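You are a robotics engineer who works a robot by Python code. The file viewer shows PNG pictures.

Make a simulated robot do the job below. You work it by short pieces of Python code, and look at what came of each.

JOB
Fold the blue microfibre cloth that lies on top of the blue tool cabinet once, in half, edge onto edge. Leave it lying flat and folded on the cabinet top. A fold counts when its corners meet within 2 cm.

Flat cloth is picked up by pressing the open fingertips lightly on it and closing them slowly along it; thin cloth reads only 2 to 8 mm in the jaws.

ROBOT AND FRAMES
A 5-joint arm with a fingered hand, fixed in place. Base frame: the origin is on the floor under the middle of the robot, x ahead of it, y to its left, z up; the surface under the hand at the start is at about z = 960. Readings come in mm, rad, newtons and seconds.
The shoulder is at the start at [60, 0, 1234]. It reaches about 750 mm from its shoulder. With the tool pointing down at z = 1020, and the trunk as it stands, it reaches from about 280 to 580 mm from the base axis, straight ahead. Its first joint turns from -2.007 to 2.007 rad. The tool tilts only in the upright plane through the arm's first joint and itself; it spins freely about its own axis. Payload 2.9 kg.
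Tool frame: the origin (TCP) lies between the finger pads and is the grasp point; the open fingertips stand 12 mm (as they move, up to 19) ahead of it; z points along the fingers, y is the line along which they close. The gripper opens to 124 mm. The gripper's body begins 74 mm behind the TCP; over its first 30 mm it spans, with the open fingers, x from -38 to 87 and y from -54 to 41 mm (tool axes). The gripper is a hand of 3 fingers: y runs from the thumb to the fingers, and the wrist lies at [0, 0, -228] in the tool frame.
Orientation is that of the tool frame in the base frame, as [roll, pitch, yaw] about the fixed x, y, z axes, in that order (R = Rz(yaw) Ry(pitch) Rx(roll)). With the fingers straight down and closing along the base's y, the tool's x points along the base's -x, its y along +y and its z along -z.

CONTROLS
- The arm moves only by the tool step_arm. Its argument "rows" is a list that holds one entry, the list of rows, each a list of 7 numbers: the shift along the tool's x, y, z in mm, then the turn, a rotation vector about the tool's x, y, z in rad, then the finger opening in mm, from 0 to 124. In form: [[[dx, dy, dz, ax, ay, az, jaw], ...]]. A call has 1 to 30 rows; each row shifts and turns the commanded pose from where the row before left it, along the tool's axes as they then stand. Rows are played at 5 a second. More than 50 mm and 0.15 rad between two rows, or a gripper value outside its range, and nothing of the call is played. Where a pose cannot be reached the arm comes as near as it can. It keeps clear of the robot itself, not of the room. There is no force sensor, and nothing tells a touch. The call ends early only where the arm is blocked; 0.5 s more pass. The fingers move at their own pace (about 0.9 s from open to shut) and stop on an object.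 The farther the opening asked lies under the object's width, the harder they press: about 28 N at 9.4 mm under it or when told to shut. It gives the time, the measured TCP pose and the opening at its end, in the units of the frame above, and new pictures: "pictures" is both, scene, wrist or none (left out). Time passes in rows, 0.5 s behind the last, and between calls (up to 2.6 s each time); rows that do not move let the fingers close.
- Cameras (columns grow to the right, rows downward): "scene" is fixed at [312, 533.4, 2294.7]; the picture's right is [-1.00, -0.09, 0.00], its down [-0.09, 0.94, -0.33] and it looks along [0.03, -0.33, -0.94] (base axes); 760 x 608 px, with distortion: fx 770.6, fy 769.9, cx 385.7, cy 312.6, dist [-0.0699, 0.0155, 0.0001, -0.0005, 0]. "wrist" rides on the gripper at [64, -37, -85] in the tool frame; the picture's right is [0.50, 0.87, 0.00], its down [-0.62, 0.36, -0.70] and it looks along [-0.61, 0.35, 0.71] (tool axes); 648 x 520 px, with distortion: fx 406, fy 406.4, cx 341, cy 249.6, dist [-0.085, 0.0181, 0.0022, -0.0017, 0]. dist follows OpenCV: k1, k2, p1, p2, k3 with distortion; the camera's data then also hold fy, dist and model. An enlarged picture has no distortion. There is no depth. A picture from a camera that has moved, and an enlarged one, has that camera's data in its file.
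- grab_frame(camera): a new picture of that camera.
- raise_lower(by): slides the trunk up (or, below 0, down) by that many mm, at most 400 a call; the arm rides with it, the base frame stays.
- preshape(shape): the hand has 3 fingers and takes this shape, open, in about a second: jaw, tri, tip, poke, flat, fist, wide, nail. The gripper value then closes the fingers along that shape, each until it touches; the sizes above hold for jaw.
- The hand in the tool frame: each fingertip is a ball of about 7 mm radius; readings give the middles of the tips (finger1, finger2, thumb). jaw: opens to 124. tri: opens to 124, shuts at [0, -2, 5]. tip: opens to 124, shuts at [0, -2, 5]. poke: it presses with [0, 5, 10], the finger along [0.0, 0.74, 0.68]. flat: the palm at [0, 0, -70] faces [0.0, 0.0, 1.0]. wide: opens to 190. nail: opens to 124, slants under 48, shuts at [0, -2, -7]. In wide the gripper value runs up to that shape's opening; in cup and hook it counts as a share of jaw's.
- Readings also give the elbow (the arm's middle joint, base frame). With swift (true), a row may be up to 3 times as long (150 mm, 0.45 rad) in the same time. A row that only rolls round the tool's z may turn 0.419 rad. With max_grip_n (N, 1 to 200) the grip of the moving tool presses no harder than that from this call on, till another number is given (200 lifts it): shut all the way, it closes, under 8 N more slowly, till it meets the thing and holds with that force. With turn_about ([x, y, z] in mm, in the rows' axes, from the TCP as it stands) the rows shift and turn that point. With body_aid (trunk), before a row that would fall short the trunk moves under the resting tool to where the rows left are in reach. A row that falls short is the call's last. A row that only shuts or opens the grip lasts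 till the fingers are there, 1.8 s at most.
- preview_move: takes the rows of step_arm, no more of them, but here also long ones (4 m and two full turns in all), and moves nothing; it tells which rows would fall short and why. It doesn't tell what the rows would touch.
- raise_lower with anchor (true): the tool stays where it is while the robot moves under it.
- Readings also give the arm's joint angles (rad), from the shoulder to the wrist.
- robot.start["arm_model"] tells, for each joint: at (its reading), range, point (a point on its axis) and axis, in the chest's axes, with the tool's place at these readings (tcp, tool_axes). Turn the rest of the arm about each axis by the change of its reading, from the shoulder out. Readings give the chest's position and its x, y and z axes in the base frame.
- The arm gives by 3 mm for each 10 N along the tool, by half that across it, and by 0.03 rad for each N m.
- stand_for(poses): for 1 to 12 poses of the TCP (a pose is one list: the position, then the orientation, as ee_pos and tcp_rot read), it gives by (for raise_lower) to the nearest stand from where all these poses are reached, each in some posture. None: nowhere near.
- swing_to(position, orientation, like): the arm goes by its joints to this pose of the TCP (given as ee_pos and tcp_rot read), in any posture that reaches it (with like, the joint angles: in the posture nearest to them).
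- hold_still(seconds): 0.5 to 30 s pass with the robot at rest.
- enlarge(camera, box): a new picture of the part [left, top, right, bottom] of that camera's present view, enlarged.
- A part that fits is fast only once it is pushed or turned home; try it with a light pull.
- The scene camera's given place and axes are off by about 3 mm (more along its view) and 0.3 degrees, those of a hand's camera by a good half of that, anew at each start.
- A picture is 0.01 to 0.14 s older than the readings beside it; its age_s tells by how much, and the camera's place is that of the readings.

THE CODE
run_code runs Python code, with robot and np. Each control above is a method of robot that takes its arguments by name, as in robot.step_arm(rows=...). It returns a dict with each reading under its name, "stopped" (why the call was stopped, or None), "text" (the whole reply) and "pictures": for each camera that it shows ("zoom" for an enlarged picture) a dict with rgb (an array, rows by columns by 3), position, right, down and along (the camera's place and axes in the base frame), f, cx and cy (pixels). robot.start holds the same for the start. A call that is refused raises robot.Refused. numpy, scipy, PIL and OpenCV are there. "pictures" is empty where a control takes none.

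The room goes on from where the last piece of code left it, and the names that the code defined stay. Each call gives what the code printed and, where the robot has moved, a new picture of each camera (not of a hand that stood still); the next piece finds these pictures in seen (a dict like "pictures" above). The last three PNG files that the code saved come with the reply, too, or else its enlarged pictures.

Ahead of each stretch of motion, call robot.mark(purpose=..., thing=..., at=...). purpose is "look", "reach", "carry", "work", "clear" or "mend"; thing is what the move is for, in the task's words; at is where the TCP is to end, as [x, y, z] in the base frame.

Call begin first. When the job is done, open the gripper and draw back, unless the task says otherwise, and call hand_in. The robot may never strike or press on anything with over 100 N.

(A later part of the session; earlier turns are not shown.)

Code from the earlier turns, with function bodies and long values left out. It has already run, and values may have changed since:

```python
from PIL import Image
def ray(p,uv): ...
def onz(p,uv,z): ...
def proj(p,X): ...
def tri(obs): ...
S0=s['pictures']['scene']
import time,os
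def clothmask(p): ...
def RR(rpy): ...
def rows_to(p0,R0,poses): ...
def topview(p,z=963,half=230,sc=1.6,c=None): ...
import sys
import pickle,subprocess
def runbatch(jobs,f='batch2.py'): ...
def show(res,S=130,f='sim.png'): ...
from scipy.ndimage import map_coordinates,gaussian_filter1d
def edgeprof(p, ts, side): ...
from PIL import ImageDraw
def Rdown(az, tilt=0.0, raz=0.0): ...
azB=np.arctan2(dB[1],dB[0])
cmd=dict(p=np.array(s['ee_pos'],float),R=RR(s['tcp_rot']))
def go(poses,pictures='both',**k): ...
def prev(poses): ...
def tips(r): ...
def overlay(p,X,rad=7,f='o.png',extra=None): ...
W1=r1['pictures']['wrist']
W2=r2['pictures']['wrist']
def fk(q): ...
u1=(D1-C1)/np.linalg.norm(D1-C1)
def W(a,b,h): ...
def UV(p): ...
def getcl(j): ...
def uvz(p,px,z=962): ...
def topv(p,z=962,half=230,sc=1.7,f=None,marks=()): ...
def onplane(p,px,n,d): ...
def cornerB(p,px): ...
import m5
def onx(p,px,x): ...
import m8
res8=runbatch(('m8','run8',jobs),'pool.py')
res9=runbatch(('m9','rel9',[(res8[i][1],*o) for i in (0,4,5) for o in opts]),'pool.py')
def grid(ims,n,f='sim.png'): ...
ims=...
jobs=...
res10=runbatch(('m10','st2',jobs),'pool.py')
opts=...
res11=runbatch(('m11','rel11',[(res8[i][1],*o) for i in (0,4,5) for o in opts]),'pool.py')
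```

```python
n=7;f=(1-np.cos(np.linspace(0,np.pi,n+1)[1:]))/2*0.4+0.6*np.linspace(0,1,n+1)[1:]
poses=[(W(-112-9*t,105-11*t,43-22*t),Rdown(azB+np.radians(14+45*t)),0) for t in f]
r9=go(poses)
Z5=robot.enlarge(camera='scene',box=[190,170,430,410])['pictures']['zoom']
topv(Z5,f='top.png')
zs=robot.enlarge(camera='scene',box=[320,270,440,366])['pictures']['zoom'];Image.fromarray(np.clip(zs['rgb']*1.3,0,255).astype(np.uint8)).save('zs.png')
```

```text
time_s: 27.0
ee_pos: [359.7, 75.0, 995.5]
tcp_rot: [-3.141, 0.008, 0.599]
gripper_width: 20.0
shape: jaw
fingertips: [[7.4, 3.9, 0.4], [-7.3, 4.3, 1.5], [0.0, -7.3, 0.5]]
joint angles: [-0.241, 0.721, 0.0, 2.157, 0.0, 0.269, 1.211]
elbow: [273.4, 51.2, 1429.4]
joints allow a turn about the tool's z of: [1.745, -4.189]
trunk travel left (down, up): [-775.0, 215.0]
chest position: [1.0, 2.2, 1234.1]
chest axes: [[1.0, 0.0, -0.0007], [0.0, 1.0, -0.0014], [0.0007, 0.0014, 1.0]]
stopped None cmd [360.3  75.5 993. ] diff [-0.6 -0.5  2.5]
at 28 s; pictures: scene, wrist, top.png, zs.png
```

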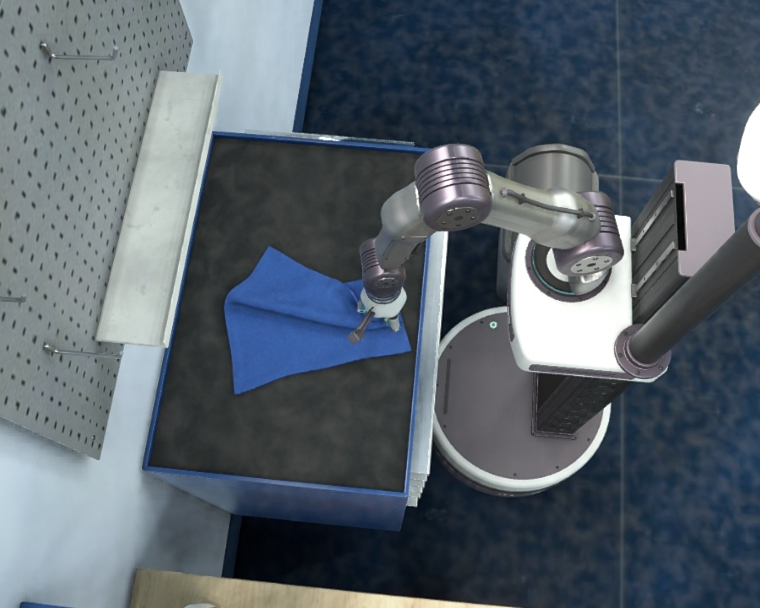

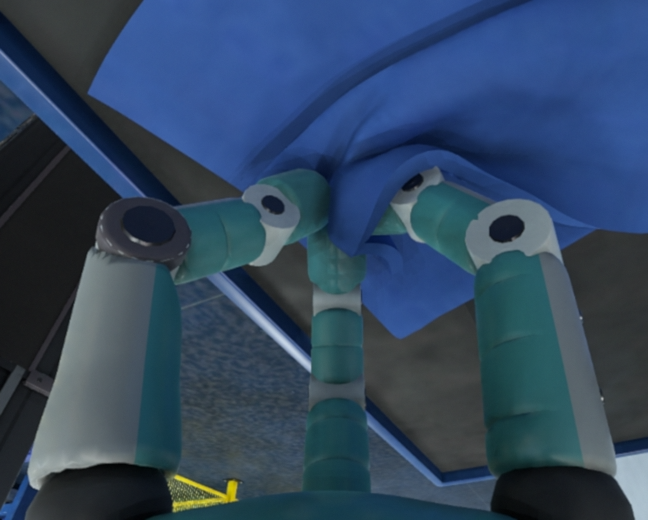

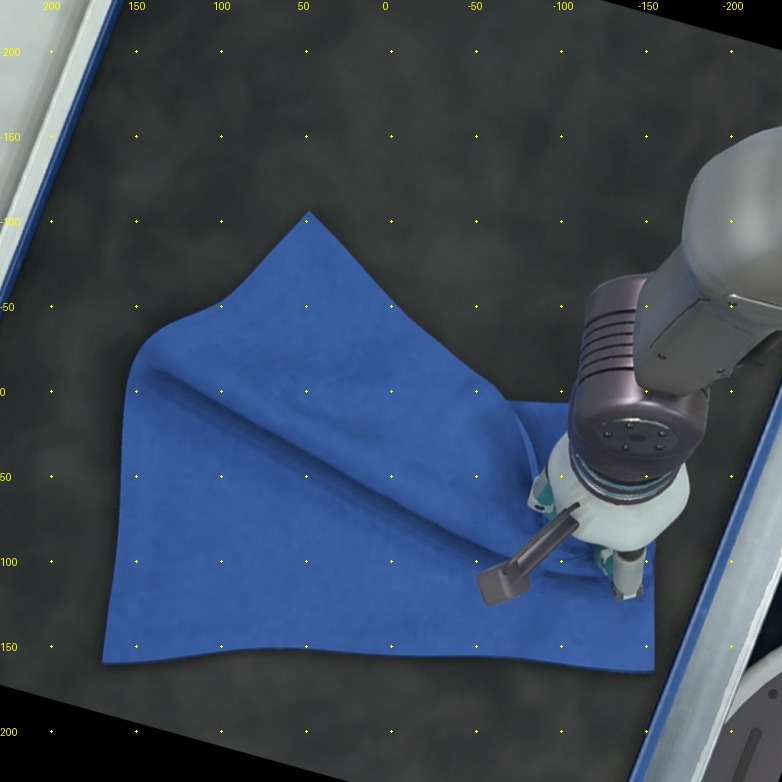

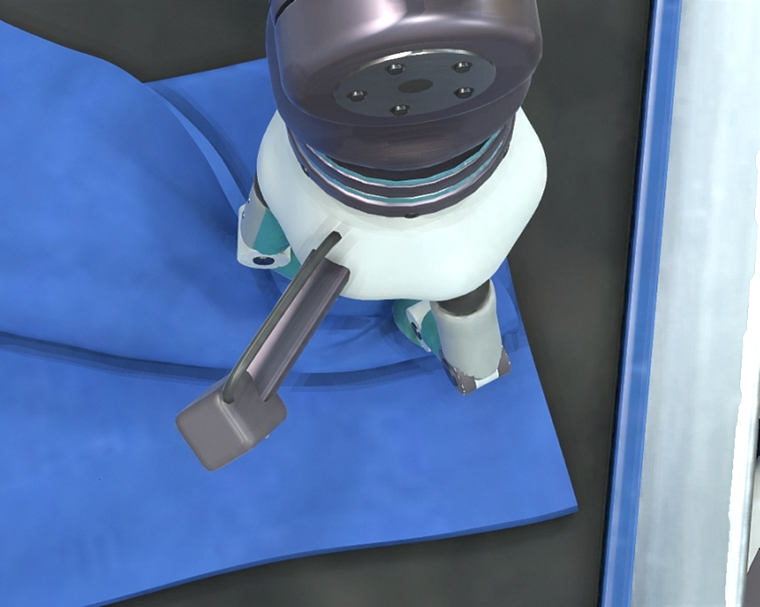

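```python
W9=r9['pictures']['wrist'];print(uvz(W9,[(402,338),(475,299),(596,229)],966),uvz(W9,[(88,93)],962))
st=UV(cmd['p']);o=np.array([-0.707,0.707]);Rr=cmd['R']
poses=[(W(*(st[:2]+o*a),h),Rr,j) for a,h,j in ((0,20,10),(4,19.5,24),(11,19,36),(19,19,46),(28,19,54),(36,19,60))]
r10=go(poses)
zs=robot.enlarge(camera='scene',box=[320,270,440,366])['pictures']['zoom'];Image.fromarray(np.clip(zs['rgb']*1.3,0,255).astype(np.uint8)).save('zs.png')
```

```text
[[-173.2    3.8]
 [-129.8    3.9]
 [ -72.5    6. ]] [[-156.2  168.6]]
time_s: 32.7
ee_pos: [326.8, 90.1, 992.5]
tcp_rot: [3.141, 0.008, 0.597]
gripper_width: 58.8
shape: jaw
fingertips: [[30.8, 17.7, 4.8], [-31.8, 18.2, 4.8], [0.0, -36.6, 4.9]]
joint angles: [-0.318, 0.693, 0.0, 2.286, 0.0, 0.168, 1.292]
elbow: [259.1, 67.2, 1437.7]
joints allow a turn about the tool's z of: [1.571, -4.189]
trunk travel left (down, up): [-775.0, 215.0]
chest position: [0.8, 1.7, 1235.1]
chest axes: [[1.0, 0.0, -0.0005], [0.0, 1.0, -0.0016], [0.0005, 0.0016, 1.0]]
stopped None cmd [327.4  90.2 991. ] diff [-0.6 -0.1  1.5]
at 33 s; pictures: scene, wrist, zs.png
```

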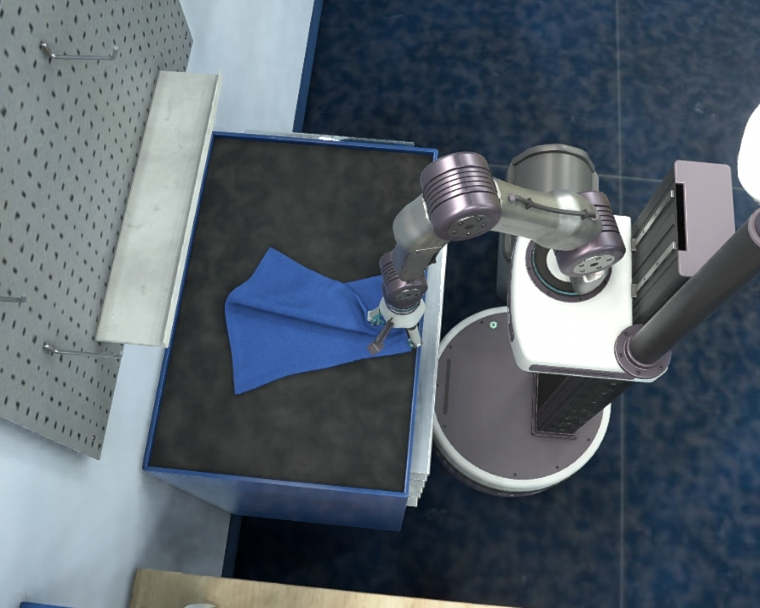

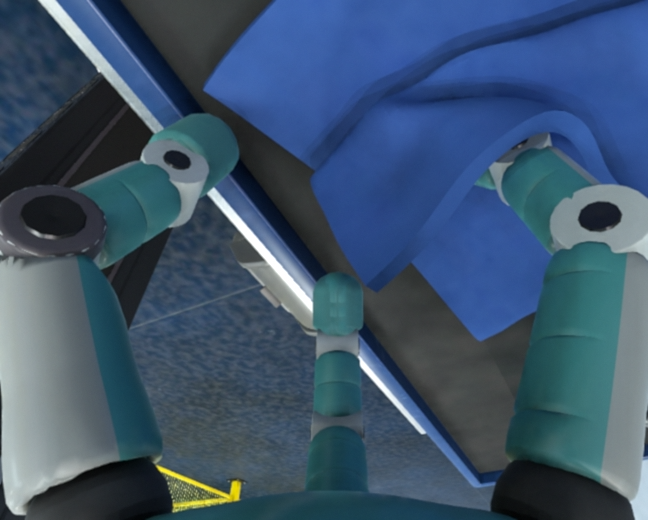

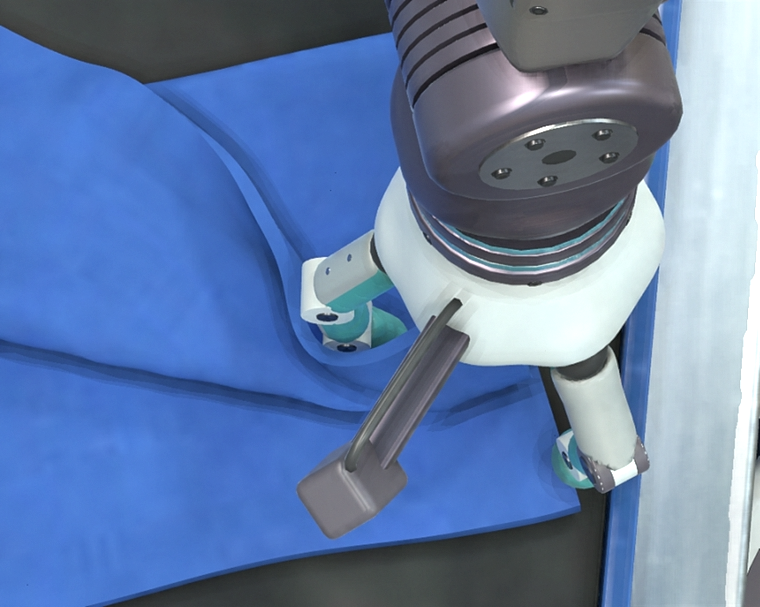

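```python
st=UV(cmd['p']);o=np.array([-0.6,0.8])
poses=[(W(*(st[:2]+o*a),h),Rr,60) for a,h in ((4,19),(11,18.5),(19,18),(27,17.5),(32,17))]
r11=go(poses)
zs=robot.enlarge(camera='scene',box=[320,270,440,366])['pictures']['zoom'];Image.fromarray(np.clip(zs['rgb']*1.3,0,255).astype(np.uint8)).save('zs.png')
```

```text
time_s: 34.4
ee_pos: [299.1, 107.4, 991.6]
tcp_rot: [3.141, 0.008, 0.597]
gripper_width: 58.8
shape: jaw
fingertips: [[32.4, 17.5, 4.6], [-31.8, 18.2, 4.8], [0.0, -36.6, 4.9]]
joint angles: [-0.41, 0.679, 0.0, 2.377, 0.0, 0.089, 1.382]
elbow: [251.4, 81.3, 1442.0]
joints allow a turn about the tool's z of: [1.571, -4.363]
trunk travel left (down, up): [-775.0, 215.0]
chest position: [0.7, 1.8, 1235.1]
chest axes: [[1.0, 0.0, -0.0004], [0.0, 1.0, -0.0017], [0.0004, 0.0017, 1.0]]
stopped None cmd [300.4 107.3 989. ] diff [-1.3  0.1  2.6]
at 34 s; pictures: scene, wrist, zs.png
```

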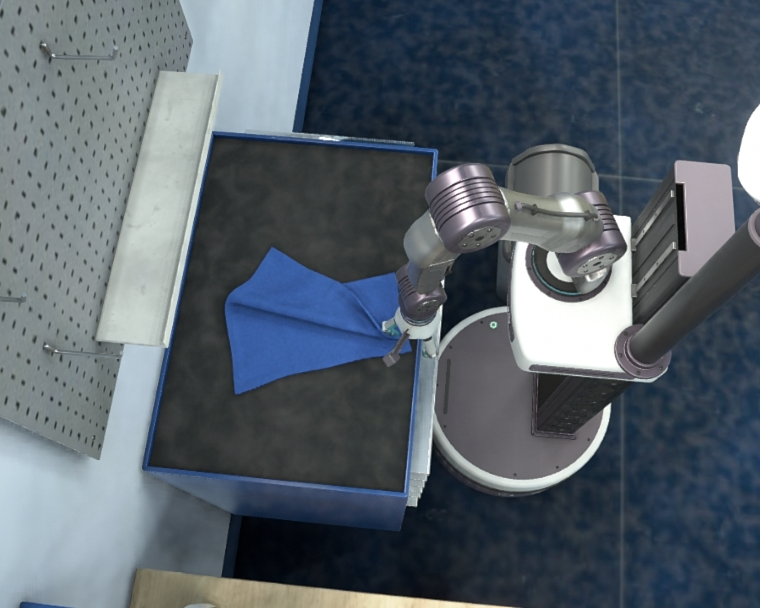

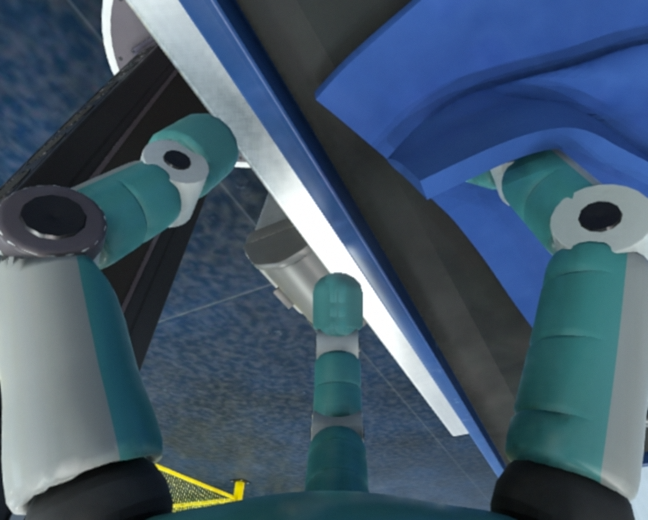

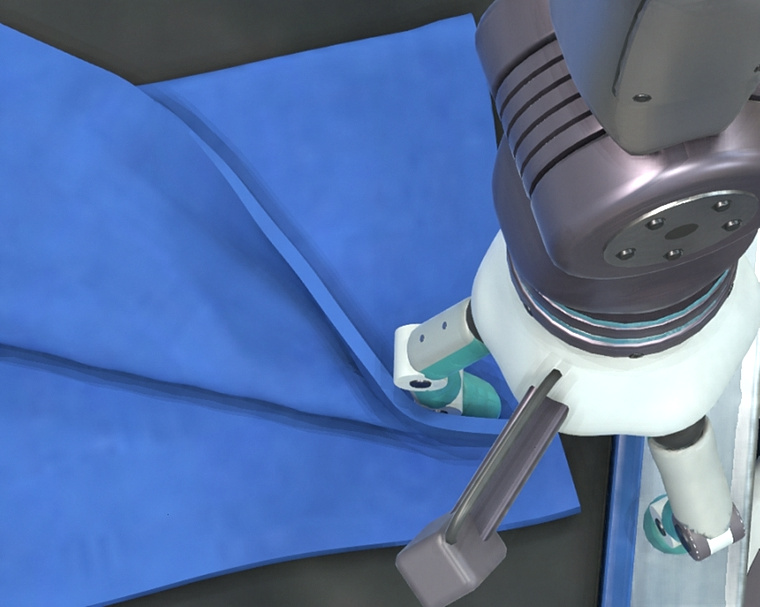

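```python
print(onz(zs,[(612,440),(622,440),(642,440),(735,500)],968))
for x in (285,288,291,294):print(x,onx(W2,[(250,371),(250,384),(250,394)],x)[:,2],onx(W1,[(250,301),(250,312),(250,322)],x)[:,2])
W11=r11['pictures']['wrist']
print(tips(r11),[UV(t) for t in tips(r11)],fk(r11['joint angles']))
print('handle',tri([(W11,(452,435)),(S0,(451,183))]))
zw=robot.enlarge(camera='wrist',box=[300,40,640,310])['pictures']['zoom']
```

```text
[[295.6 110.6 968. ]
 [292.7 110.3 968. ]
 [287.  109.8 968. ]
 [259.2 125.2 968. ]]
285 [952.2 960.4 966.5] [950.1 959.2 967.2]
288 [953.8 961.9 968. ] [952.4 961.4 969.3]
291 [955.4 963.4 969.4] [954.7 963.6 971.3]
294 [957.  964.9 970.8] [957.  965.8 973.4]
[[335.7 111.1 986.8]
 [283.   74.4 987.1]
 [278.5 137.6 986.7]] [array([-131.3,  136. ,   14.8]), array([-193.6,  120.6,   15.1]), array([-175.3,  181.2,   14.7])] [299.9 104.8 990.7]
handle (array([ 253.6, -239.5,  924.4]), [np.float64(0.8730354711503229), np.float64(0.8730354711503081)])
at 34 s; pictures: 091_zoom.png
```

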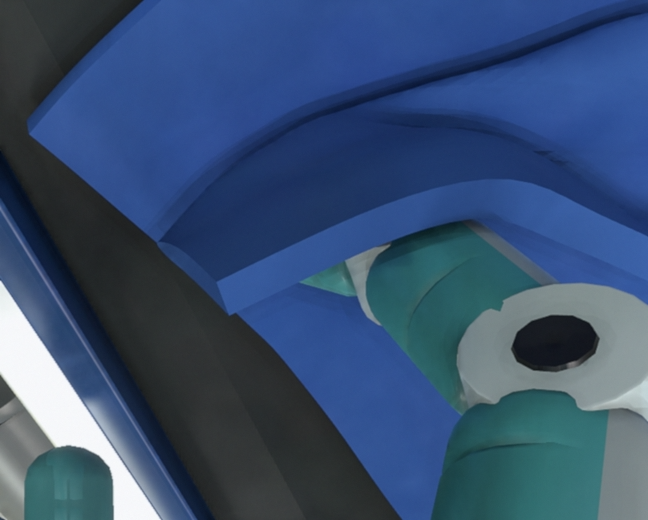

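```python
st=UV(cmd['p']);o=np.array([-0.4,0.917])
poses=[(W(*(st[:2]+o*a),h),Rr,60) for a,h in ((4,17),(11,16.5),(18,15),(25,13),(30,11.5))]
prev(poses)
r12=go(poses)
zs=robot.enlarge(camera='scene',box=[320,270,440,366])['pictures']['zoom'];Image.fromarray(np.clip(zs['rgb']*1.3,0,255).astype(np.uint8)).save('zs.png')
```

```text
every row is in reach
fingertips at the last pose, as now bent (base frame): [[316.0, 130.0, 980.0], [263.0, 94.0, 980.0], [259.0, 157.0, 980.0]]
time_s: 35.9
ee_pos: [277.4, 127.6, 985.8]
tcp_rot: [3.141, 0.006, 0.598]
gripper_width: 59.4
shape: jaw
fingertips: [[32.4, 17.5, 4.6], [-31.8, 18.2, 4.8], [0.0, -36.6, 4.9]]
joint angles: [-0.522, 0.691, 0.0, 2.419, 0.0, 0.037, 1.494]
elbow: [243.5, 103.6, 1438.4]
joints allow a turn about the tool's z of: [1.396, -4.363]
trunk travel left (down, up): [-775.0, 215.0]
chest position: [0.6, 2.0, 1235.1]
chest axes: [[1.0, 0.0, -0.0003], [0.0, 1.0, -0.0018], [0.0003, 0.0018, 1.0]]
stopped None cmd [279.4 128.7 983.5] diff [-2.  -1.1  2.3]
at 36 s; pictures: scene, wrist, zs.png
```

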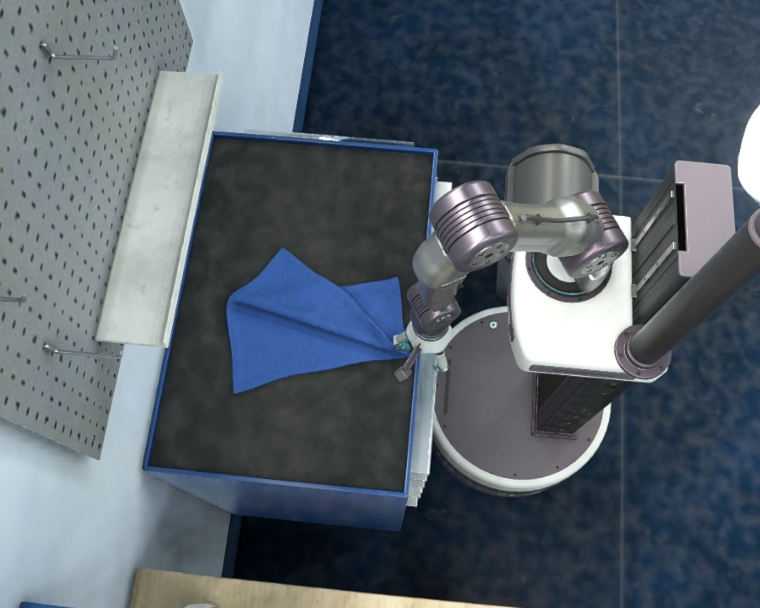

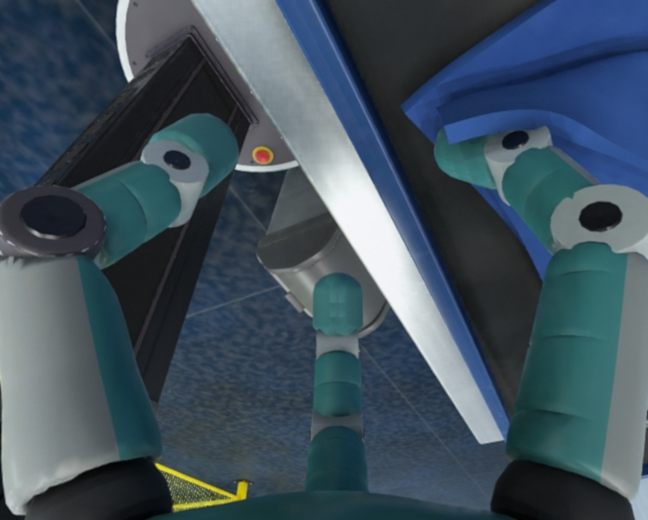

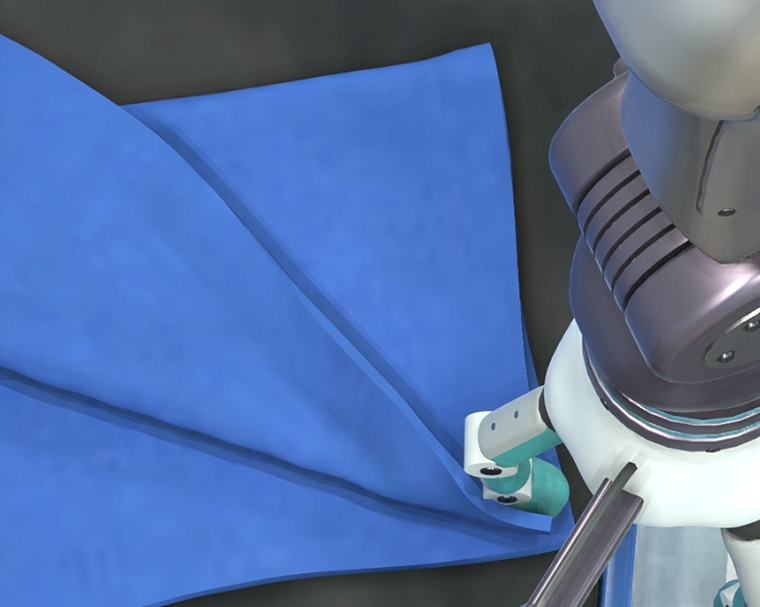

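```python
Z6=robot.enlarge(camera='scene',box=[190,200,430,410])['pictures']['zoom']
topv(Z6,f='top.png')
za=robot.enlarge(camera='scene',box=[215,235,345,339])['pictures']['zoom'];Image.fromarray(np.clip(za['rgb']*1.3,0,255).astype(np.uint8)).save('zs.png')
zw=robot.enlarge(camera='wrist',box=[390,20,648,226])['pictures']['zoom'];Image.fromarray(zw['rgb']).save('w.png')
```

```text
at 36 s; pictures: top.png, zs.png, w.png
```

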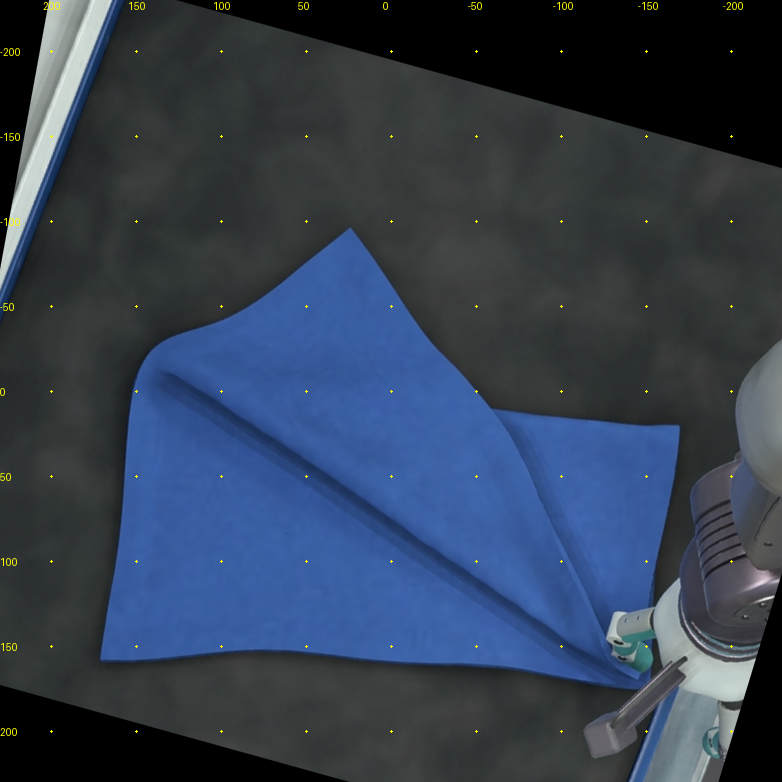

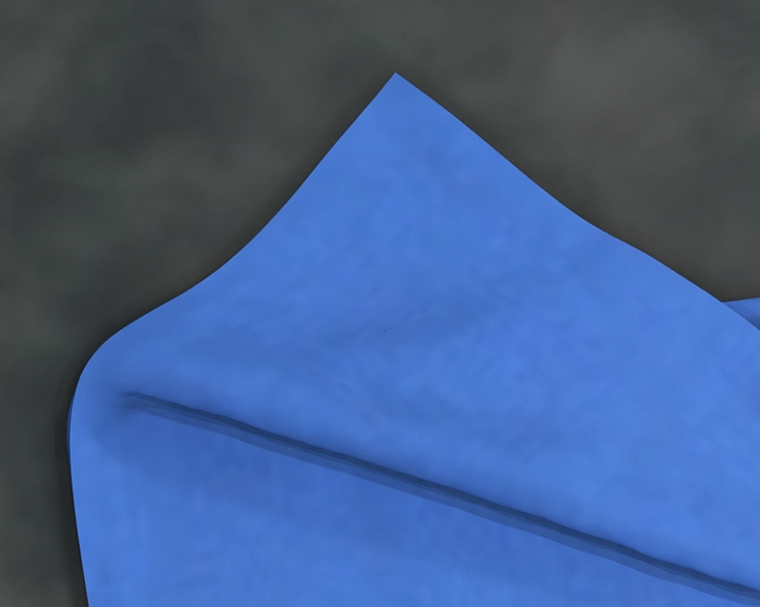

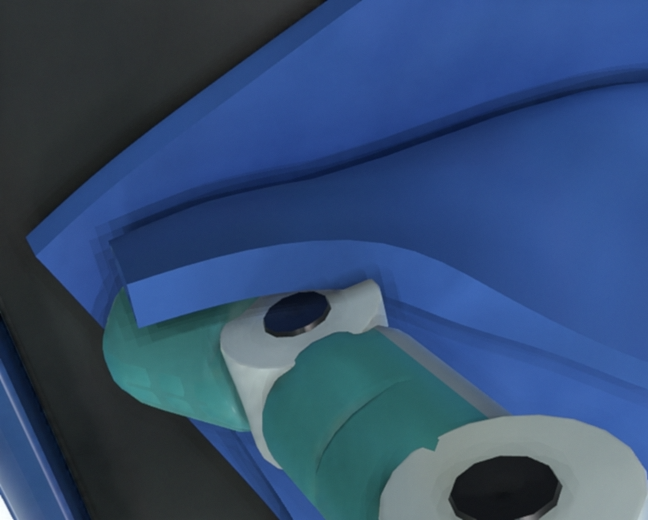

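```python
open('m12.py','w').write(r'''
from m11 import *
def grabA2(cl,hood,r0=0.044,m=0.022):
    p,d=cd(cl,1,-1);y0=np.arctan2(d[1],d[0])-np.pi/2;c=p+d*(m+r0/2);z=-0.001;k=r0/0.044
    if hood:
        a,b=([[0.162-0.062*k,-0.160]],[[0.160,-0.162+.05*k],[0.160,-0.162+.03*k]]) if hood=='AB' else ([[0.160,-0.162+.062*k]],[[0.162-.05*k,-0.16],[0.162-.03*k,-0.16]])
        P=cl.bary(a);PT=P.T.tocsr();P2=cl.bary(b);PT2=P2.T.tocsr()
        def ext(s):s.v[:,2]+=s.dt/s.m*(PT@np.clip(5*(0.028-P@s.x[:,2]),0,0.1)-PT2@np.clip(30*(P2@s.x[:,2]),0,0.1))
        cl.ext=ext
    cl.play([[c[0],c[1],0.03,y0,r0],[c[0],c[1],z,y0,r0],[c[0],c[1],z,y0,r0]],T=0.25);c2=c+d*(r0-0.01)
    cl.play([cl.st,[c2[0],c2[1],z+0.004,y0,0.0088]],T=0.6);cl.ext=None
def gr(job):
    dd,mus,hood,r0,m=job;cl=ld(dd);cl.mus=mus;grabA2(cl,hood,r0,m);return dict(cl.__dict__)
def st3(job):
    dd,H,yend,early=job;cl=ld(dd);sn=[];y0=cl.st[3]
    q,d2=cd(cl,1,1);p1=q+[-0.04,-0.06,0];p1[2]=0.025
    P=np.vstack([cl.st[:3],arc(cl.st[:3],p1,H,pw=0.8)]);a=np.linspace(0,1,len(P))
    a=np.minimum(a*2,1) if early else a
    cl.play(np.c_[P,y0+(np.radians(yend-90)-y0)*a,np.full(len(P),0.0088)],snap=sn,ns=1,speed=0.2)
    e1=cl.st.copy();o=np.array([0.6,0.8,0,0,0])
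    cl.play([e1,e1+o*0.025+[0,0,0,0,0.022],e1+o*0.065+[0,0,0.0,0,0.028],e1+o*0.095+[0,0,0.04,0,0.03]],T=0.9);cl.wait(0.4);sn.append(cl.x.copy())
    return job[1:],dict(cl.__dict__),sn
''')
import m12
base=[res11[6][1],res11[14][1]]
gj=[(b,0.9,hood,r0,m_) for b in base for hood,r0,m_ in(('AB',.044,.022),('AD',.044,.022),(None,.034,.014))]
G=runbatch(('m12','gr',gj),'pool.py')
opts=[(0.05,90,0),(0.05,45,0),(0.05,0,1),(0.11,45,0),(0.11,0,1)]
pickle.dump(('m12','st3',[(g,*o) for g in G for o in opts]),open('jobs.pk','wb'))
if os.path.exists('res.pk'):os.remove('res.pk')
pr=subprocess.Popen([sys.executable,'pool.py'],env={**os.environ,'OMP_NUM_THREADS':'1','OPENBLAS_NUM_THREADS':'1'})
try: pr.wait(150)
except Exception as e: print('still running')
```

```text
14.683793544769287
still running
at 36 s; pictures: none, as the robot has not moved
```

```python
pr.wait(250)
res12=pickle.load(open('res.pk','rb'))
grid([m5.dr(m8.ld(dd),x,S=135,el=1.45,txt=str(j)) for j,dd,sn in res12 for x in sn],10)
for i in range(6):print(gj[i][2:],[m8.ld(dd).err() for j,dd,sn in res12[i*5:i*5+5]])
```

```text
('AB', 0.044, 0.022) [[7, 7], [10, 10], [20, 19], [38, 17], [20, 35]]
('AD', 0.044, 0.022) [[87, 25], [87, 25], [87, 29], [132, 20], [131, 22]]
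(None, 0.034, 0.014) [[96, 96], [85, 66], [98, 63], [88, 80], [89, 64]]
('AB', 0.044, 0.022) [[15, 10], [17, 11], [59, 29], [29, 20], [59, 29]]
('AD', 0.044, 0.022) [[38, 66], [80, 84], [37, 81], [41, 26], [51, 46]]
(None, 0.034, 0.014) [[18, 9], [21, 11], [22, 12], [56, 2], [10, 8]]
at 36 s; pictures: sim.png
```

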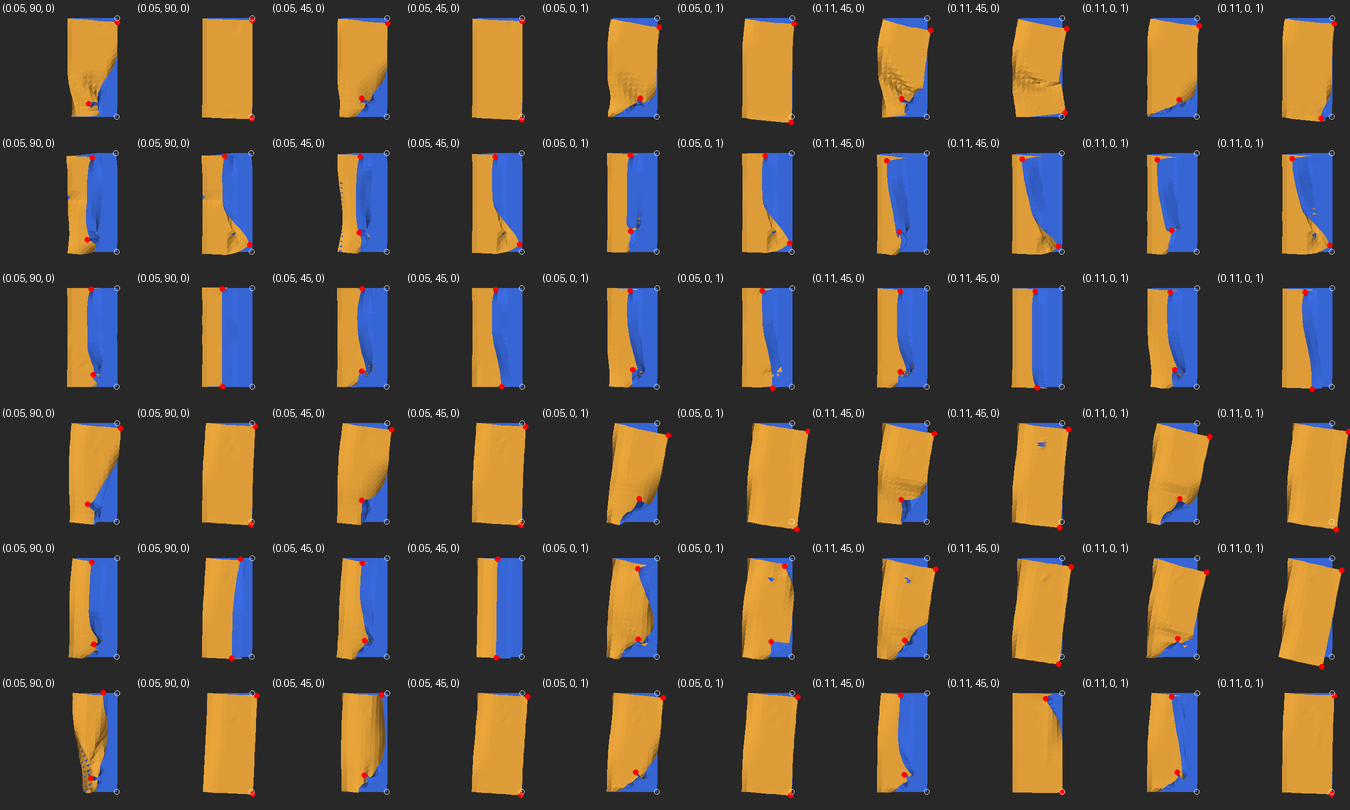

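```python
open('m13.py','w').write(r'''
from m12 import *
import mycloth
class CP(C6):
    pass
def mkp(mesh,c,seed):
    init=Cloth.__init__
    def i2(s,**k):init(s,L=0.2,**k)
    Cloth.__init__=i2
    try:cl=C6(N=18,c=c,mesh=mesh,kd=0.02 if mesh=='soft' else 0.1,mu=1.0,mus=0.9,ks=80.)
    finally:Cloth.__init__=init
    cl.mir=False;cl.th=0.003;cl.muf=1.4
    cl.x[:,2]+=3e-4*np.random.RandomState(seed).rand(len(cl.x));return cl
def nat(job):
    mesh,c,a,b,phi,r0,fix=job;cl=mkp(mesh,c,0);sn=[]
    # inside tip at a from the side edge, b from AB; AB finger comes phi deg off the edge normal
    T=np.array([-0.1+a,-0.1+b,0]);th=np.radians(60-phi);d=np.array([np.cos(th),np.sin(th),0]);y0=th-np.pi/2;g=T-d*r0;z=-0.0015
    cl.play([[g[0],g[1],0.01,y0,r0],[g[0],g[1],z,y0,r0]],T=0.1);g2=g+d*(r0-0.0088)*fix;g1=(g+2*g2)/3;r1=(r0+2*0.0088)/3
    cl.play([cl.st,[g1[0],g1[1],z,y0,r1]],T=0.5);sn.append((cl.x.copy(),cl.st))
    cl.play([cl.st,[g2[0],g2[1],z+0.003,y0,0.0088]],T=0.25);sn.append((cl.x.copy(),cl.st))
    cl.play([cl.st,cl.st+[0,0.02,0.05,0,0]],T=0.3);sn.append((cl.x.copy(),cl.st))
    E=cl.x[cl.I[:,0]]-cl.st[:3];E2=cl.x[cl.I[0,:]]-cl.st[:3]
    return job,dict(cl.__dict__),sn,(round(1e3*E[:,2].max()-5),round(1e3*E2[:,2].max()-5))
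''')
cfgs=[(.062,.062,15,.044,.8),(.048,.048,15,.035,.8),(.03,.05,0,.037,.8),(.045,.045,0,.034,.8),(.055,.04,15,.034,.8),(.045,.045,30,.036,.8),(.03,.05,30,.04,.8),(.045,.045,-15,.034,.8)]
jobs=[(m_,c_)+q for q in cfgs for m_,c_ in(('soft',0.02),('one',0.022),('alt',0.02))]
res13=runbatch(('m13','nat',jobs),'pool.py')
ims=[]
for j,dd,sn,e in res13:
    cl=m8.ld(dd)
    for k in (0,2):
        im=Image.fromarray(m8.wview(cl,*sn[k]));ImageDraw.Draw(im).text((0,148),str(j[2:5])+str(e),fill='white');ims.append(np.array(im))
grid(ims,6)
for i,q in enumerate(cfgs):print(q,[r_[3] for r_ in res13[i*3:i*3+3]])
```

```text
78.71711444854736
(0.062, 0.062, 15, 0.044, 0.8) [(15, 14), (5, 3), (-3, -3)]
(0.048, 0.048, 15, 0.035, 0.8) [(1, -3), (1, 2), (1, 1)]
(0.03, 0.05, 0, 0.037, 0.8) [(-2, 13), (-4, 4), (0, 2)]
(0.045, 0.045, 0, 0.034, 0.8) [(4, 1), (6, -2), (-1, 4)]
(0.055, 0.04, 15, 0.034, 0.8) [(2, -8), (6, -4), (7, -15)]
(0.045, 0.045, 30, 0.036, 0.8) [(0, 5), (2, 6), (-2, 4)]
(0.03, 0.05, 30, 0.04, 0.8) [(8, 10), (-3, 6), (2, 21)]
(0.045, 0.045, -15, 0.034, 0.8) [(5, -8), (8, 6), (1, -1)]
at 36 s; pictures: sim.png
```

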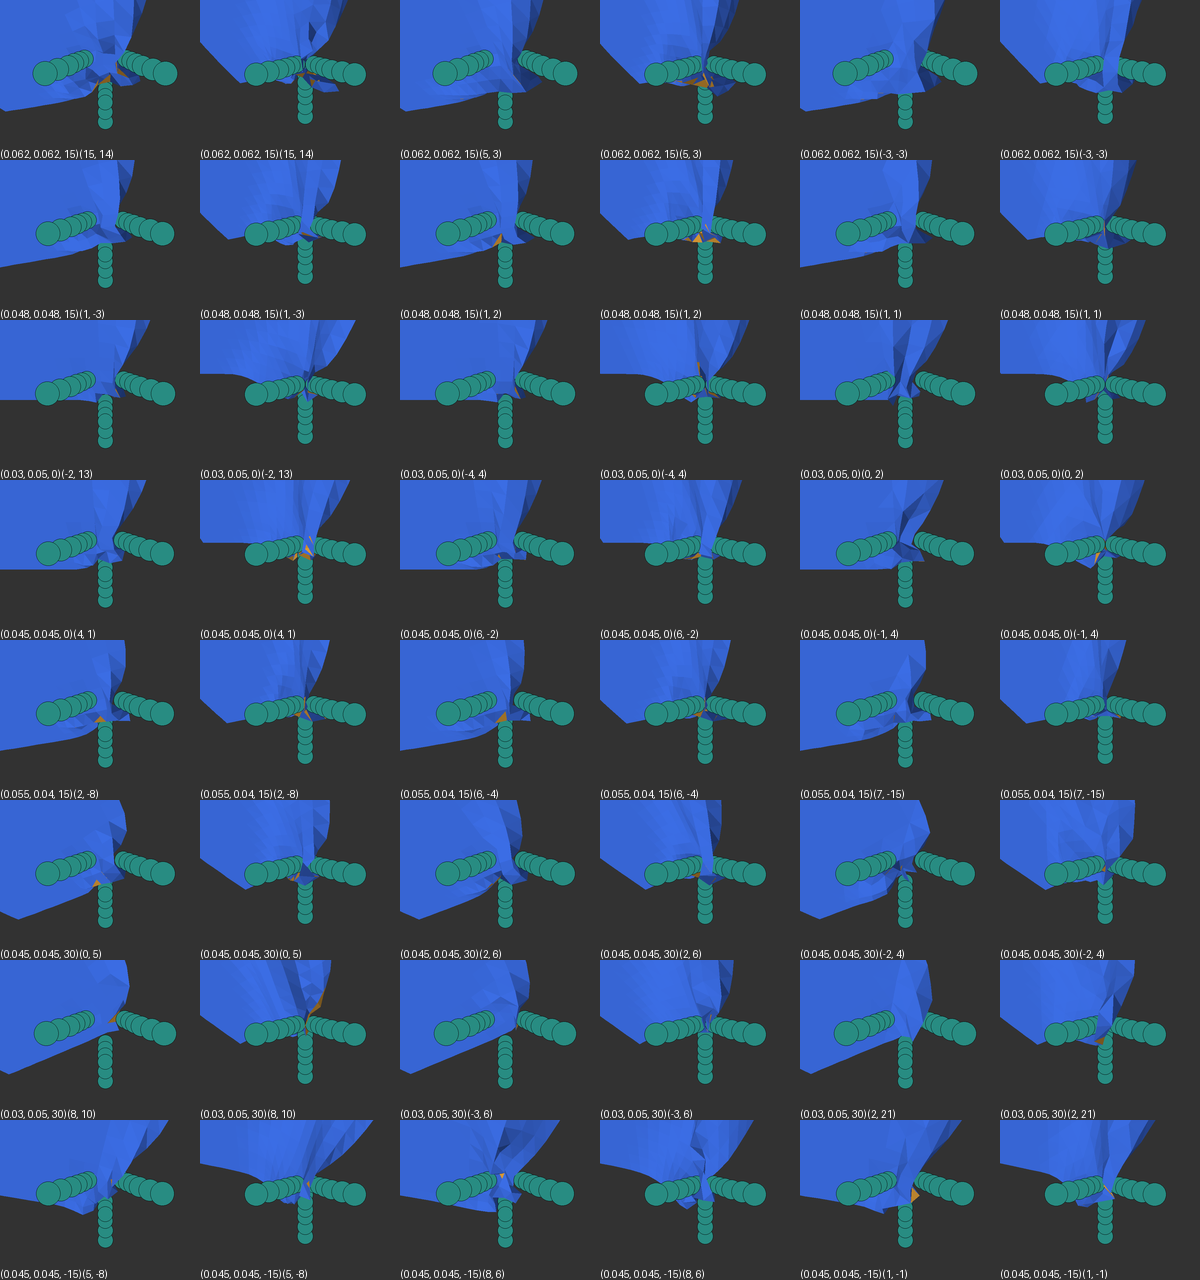

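```python
from scipy.interpolate import PchipInterpolator as PC
az_u=np.arctan2(u1[1],u1[0])
def azc(deg): return az_u+np.radians(deg)
def tilt_for(p,lim=512):
    # least outward tilt that keeps the wrist within reach
    for t in np.radians(np.arange(0,50,0.25)):
        r=np.hypot(p[0]-60,p[1]-1)-228*np.sin(t);z=p[2]+228*np.cos(t)-1234
        if np.hypot(r,z)<=lim:return t
def pose(a,b,h,deg,j,tilt=0.):
    p=W(a,b,h);return (p,Rdown(azc(deg),np.radians(tilt),np.arctan2(p[1]-1,p[0]-60)),float(j))
def path(keys):
    # keys: (row, u, v, h, thumb deg, jaw, tilt deg)
    K=np.array(keys,float);f=PC(K[:,0],K[:,1:]);return [pose(*f(k)) for k in range(1,int(K[-1,0])+1)]
st=UV(cmd['p']);d0=np.degrees(azB-az_u)+59;print(st,d0)
keys=[(0,*st,d0,60,0),(3,st[0]+2,st[1],36,d0+2,60,0),(6,-140,140,66,d0+22,60,0),(11,-50,30,76,d0+61,60,0),(15,18,-48,60,192,60,0),(18,29.7,-62,36,200.5,60,0)]
poses=path(keys);R_=np.array(rows_to(cmd['p'],cmd['R'],poses)[0]);print(np.linalg.norm(R_[:,:3],axis=1).max(),np.linalg.norm(R_[:,3:6],axis=1).max())
prev(poses)
robot.mark(purpose='clear',thing='near corner of the blue microfibre cloth',at=[float(x) for x in poses[2][0]])
robot.mark(purpose='reach',thing='far right corner of the blue microfibre cloth',at=[float(x) for x in W(29.7,-62,0)])
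r13=go(poses)
Z7=robot.enlarge(camera='scene',box=[190,200,430,410])['pictures']['zoom']
topv(Z7,f='top.png')
zs=robot.enlarge(camera='scene',box=[320,270,440,366])['pictures']['zoom'];Image.fromarray(np.clip(zs['rgb']*1.3,0,255).astype(np.uint8)).save('zs.png')
```

```text
[-177.7  172.6   11.5] 103.58884656900258
31.126849582489477 0.14120038012433514
every row is in reach
fingertips at the last pose, as now bent (base frame): [[549.0, 18.0, 1004.0], [591.0, -30.0, 1004.0], [529.0, -42.0, 1004.0]]
time_s: 39.9
ee_pos: [555.6, -17.6, 1007.0]
tcp_rot: [-3.141, 0.002, 2.293]
gripper_width: 59.4
shape: jaw
fingertips: [[32.4, 17.5, 4.6], [-31.8, 18.2, 4.8], [0.0, -36.6, 4.9]]
joint angles: [0.037, 1.155, 0.0, 0.946, 0.0, 1.042, -0.759]
elbow: [341.9, -10.0, 1322.9]
joints allow a turn about the tool's z of: [3.665, -2.094]
trunk travel left (down, up): [-775.0, 215.0]
chest position: [1.0, 0.3, 1233.8]
chest axes: [[1.0, 0.0, -0.0014], [0.0, 1.0, -0.001], [0.0014, 0.001, 1.0]]
stopped None cmd [ 556.7  -16.5 1008. ] diff [-1.1 -1.1 -1. ]
at 40 s; pictures: scene, wrist, top.png, zs.png
```

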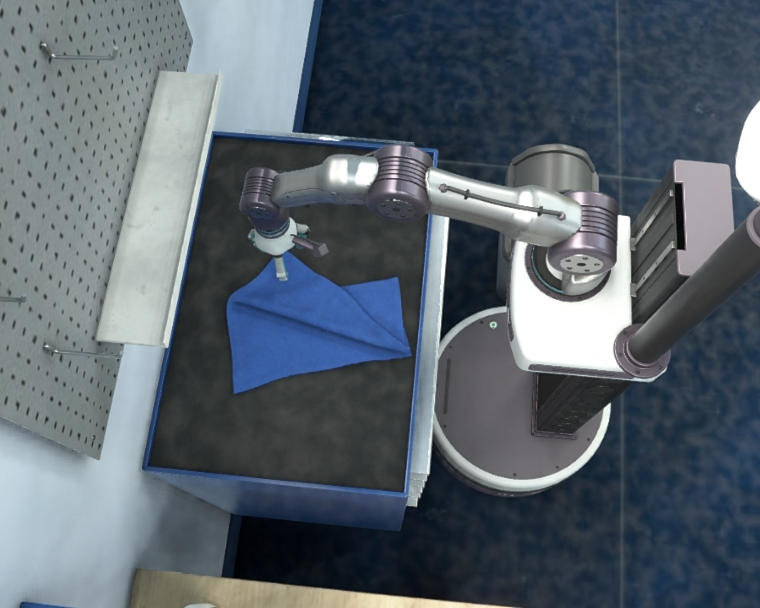

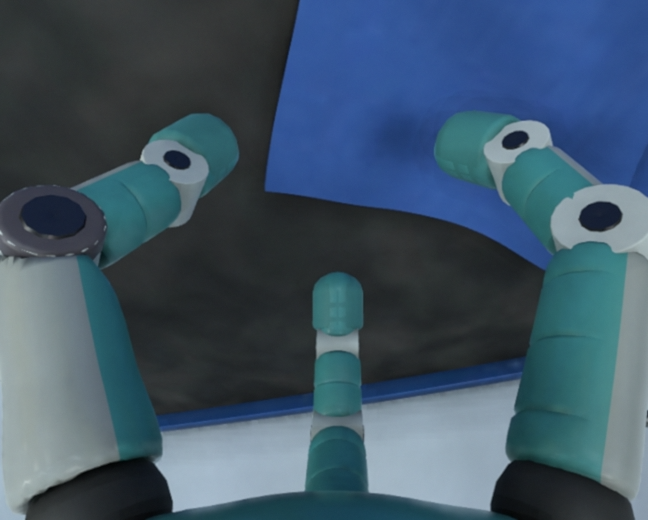

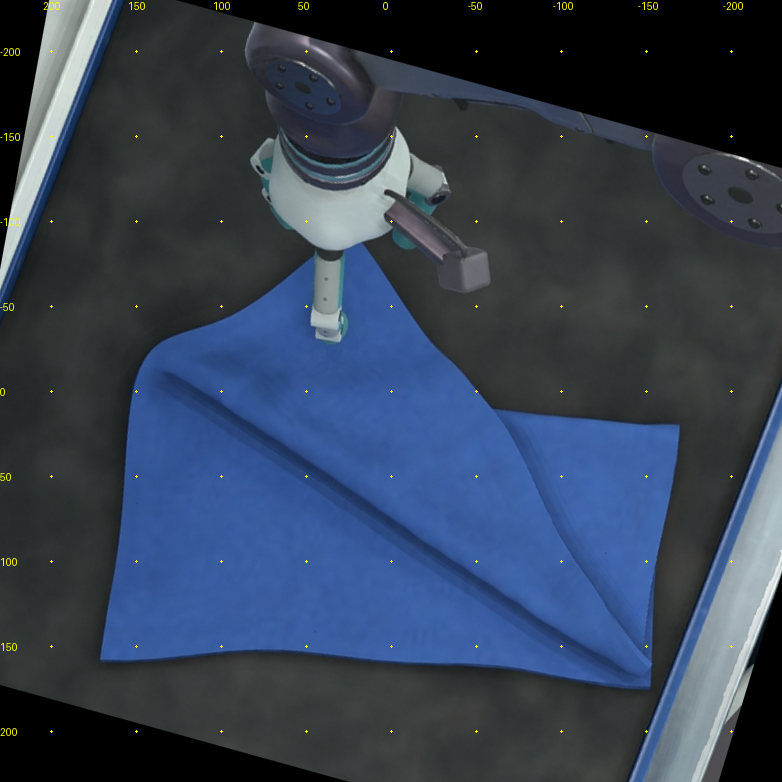

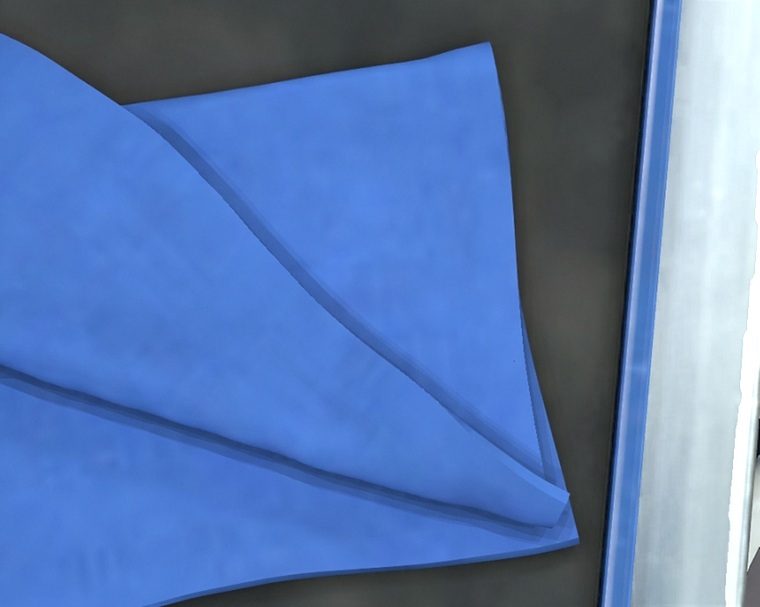

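```python
W13=r13['pictures']['wrist']
print(uvz(W13,[(265,190.5),(280,100),(298,3),(340,201),(420,214),(480,234)],962))
print([UV(t) for t in tips(r13)],UV(fk(r13['joint angles'])))
print(tri([(W13,(265,190.5)),(S0,(282,248))]))
```

```text
[[ 25.  -97. ]
 [  2.4 -65.9]
 [-15.3 -41. ]
 [ 47.8 -77.5]
 [ 74.  -56.1]
 [100.4 -41.5]]
[array([ 33.3, -26.2,  30.3]), array([ 56.5, -86. ,  30.3]), array([ -6. , -75.4,  30.1])] [ 26.1 -61.9  35.9]
(array([564.1, -49.6, 962.7]), [np.float64(0.9230163274467815), np.float64(0.9230163274467489)])
at 40 s; pictures: none, as the robot has not moved
```

```python
dA=np.array([np.cos(np.radians(83)),np.sin(np.radians(83))]);G0=np.array([29.7,-62.])
poses=[pose(*G0,h,d_,60) for h,d_ in ((28,201),(16,202),(7,203),(2,203),(-0.5,203),(-1.5,203),(-1.5,203))]
poses+=[pose(*(G0+dA*(60-j)/2),-1.3,203,j) for j in (56,52,48,44,40,36,32,28,24)]
r14=go(poses)
print(UV(fk(r14['joint angles'])))
zs=robot.enlarge(camera='scene',box=[220,215,350,319])['pictures']['zoom'];Image.fromarray(np.clip(zs['rgb']*1.3,0,255).astype(np.uint8)).save('zs.png')
zw=robot.enlarge(camera='wrist',box=[190,70,490,310])['pictures']['zoom'];Image.fromarray(zw['rgb']).save('w.png')
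```

```text
time_s: 43.6
ee_pos: [552.4, -0.8, 972.8]
tcp_rot: [-3.137, -0.003, 2.333]
gripper_width: 20.1
shape: jaw
fingertips: [[11.2, 6.3, 3.4], [-10.3, 6.5, 1.8], [0.0, -11.8, 3.1]]
joint angles: [0.003, 1.218, 0.0, 0.963, 0.0, 0.963, -0.763]
elbow: [347.4, 2.0, 1306.8]
joints allow a turn about the tool's z of: [3.665, -2.094]
trunk travel left (down, up): [-775.0, 215.0]
chest position: [0.8, 0.3, 1233.8]
chest axes: [[1.0, 0.0, -0.0012], [-0.0001, 1.0, -0.0011], [0.0012, 0.0011, 1.0]]
stopped None cmd [552.4   1.  970.7] diff [ 0.  -1.8  2.1]
[ 29.8 -45.3   1.3]
at 44 s; pictures: scene, wrist, zs.png, w.png
```

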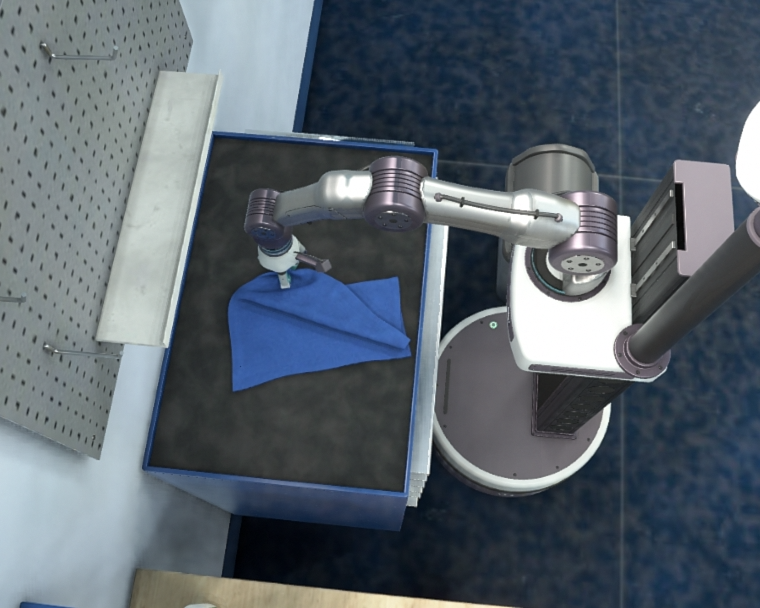

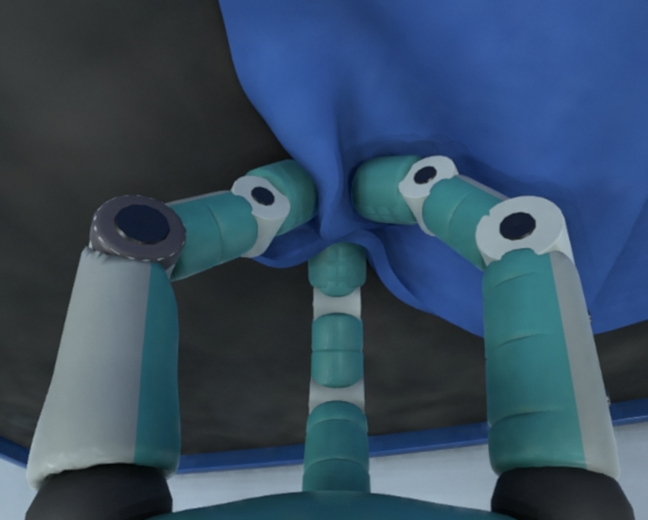

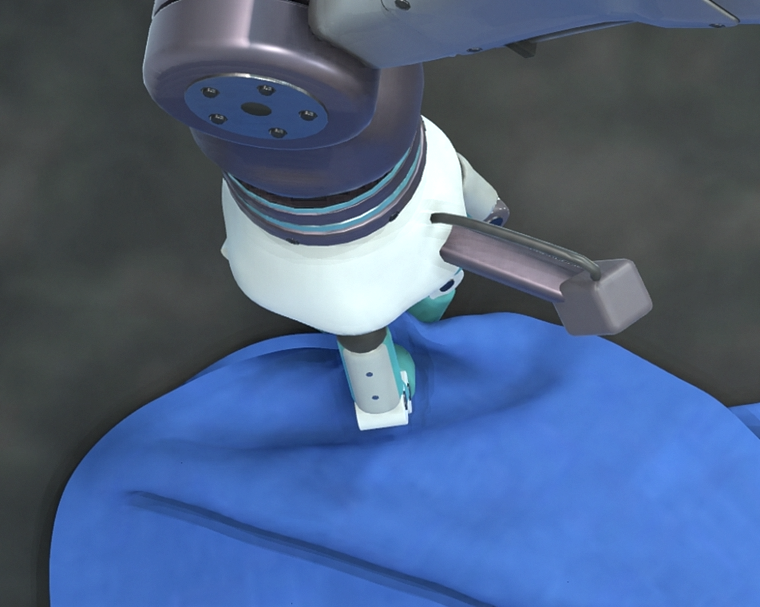

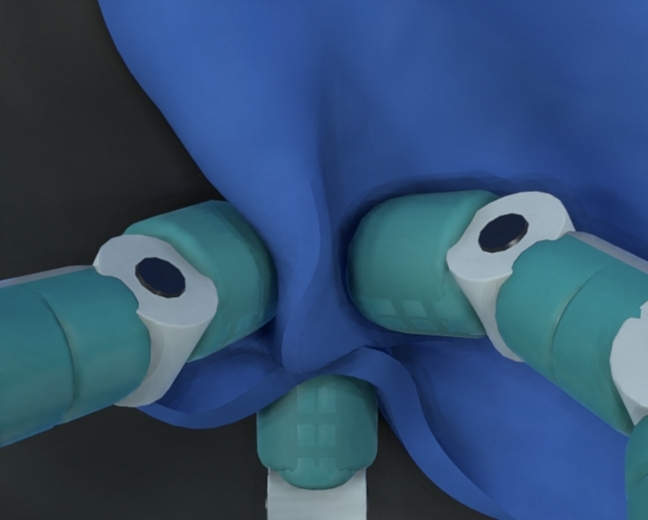

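```python
g=robot.grab_frame(camera='wrist')['pictures']['wrist'];Image.fromarray(g['rgb']).save('w.png')
zs=robot.enlarge(camera='scene',box=[260,240,380,336])['pictures']['zoom'];Image.fromarray(np.clip(zs['rgb']*1.6,0,255).astype(np.uint8)).save('zs.png')
Z8=robot.enlarge(camera='scene',box=[190,200,430,410])['pictures']['zoom'];topv(Z8,f='top.png')
def edge_h(wp,sp_,rows,zr=(955,1010)):
    mw=clothmask(wp);ms=clothmask(sp_).astype(float);out=[]
    for y in rows:
        x=np.nonzero(mw[y])[0].min();zz=np.arange(*zr,0.5);X=np.array([onz(wp,[(x,y)],z)[0] for z in zz]);q=proj(sp_,X)
        val=map_coordinates(ms,q[:,::-1].T,order=1)>0.5;k=np.nonzero(val[1:]!=val[:-1])[0]
        out.append((x,y,[UV(X[i]).round().tolist() for i in k]))
    return out
for o_ in edge_h(g,zs,range(2,150,18)):print(o_)
```

```text
(np.int64(220), 2, [])
(np.int64(224), 20, [])
(np.int64(228), 38, [])
(np.int64(232), 56, [])
(np.int64(237), 74, [])
(np.int64(246), 92, [])
(np.int64(259), 110, [])
(np.int64(272), 128, [])
(np.int64(284), 146, [])
at 44 s; pictures: w.png, zs.png, top.png
```

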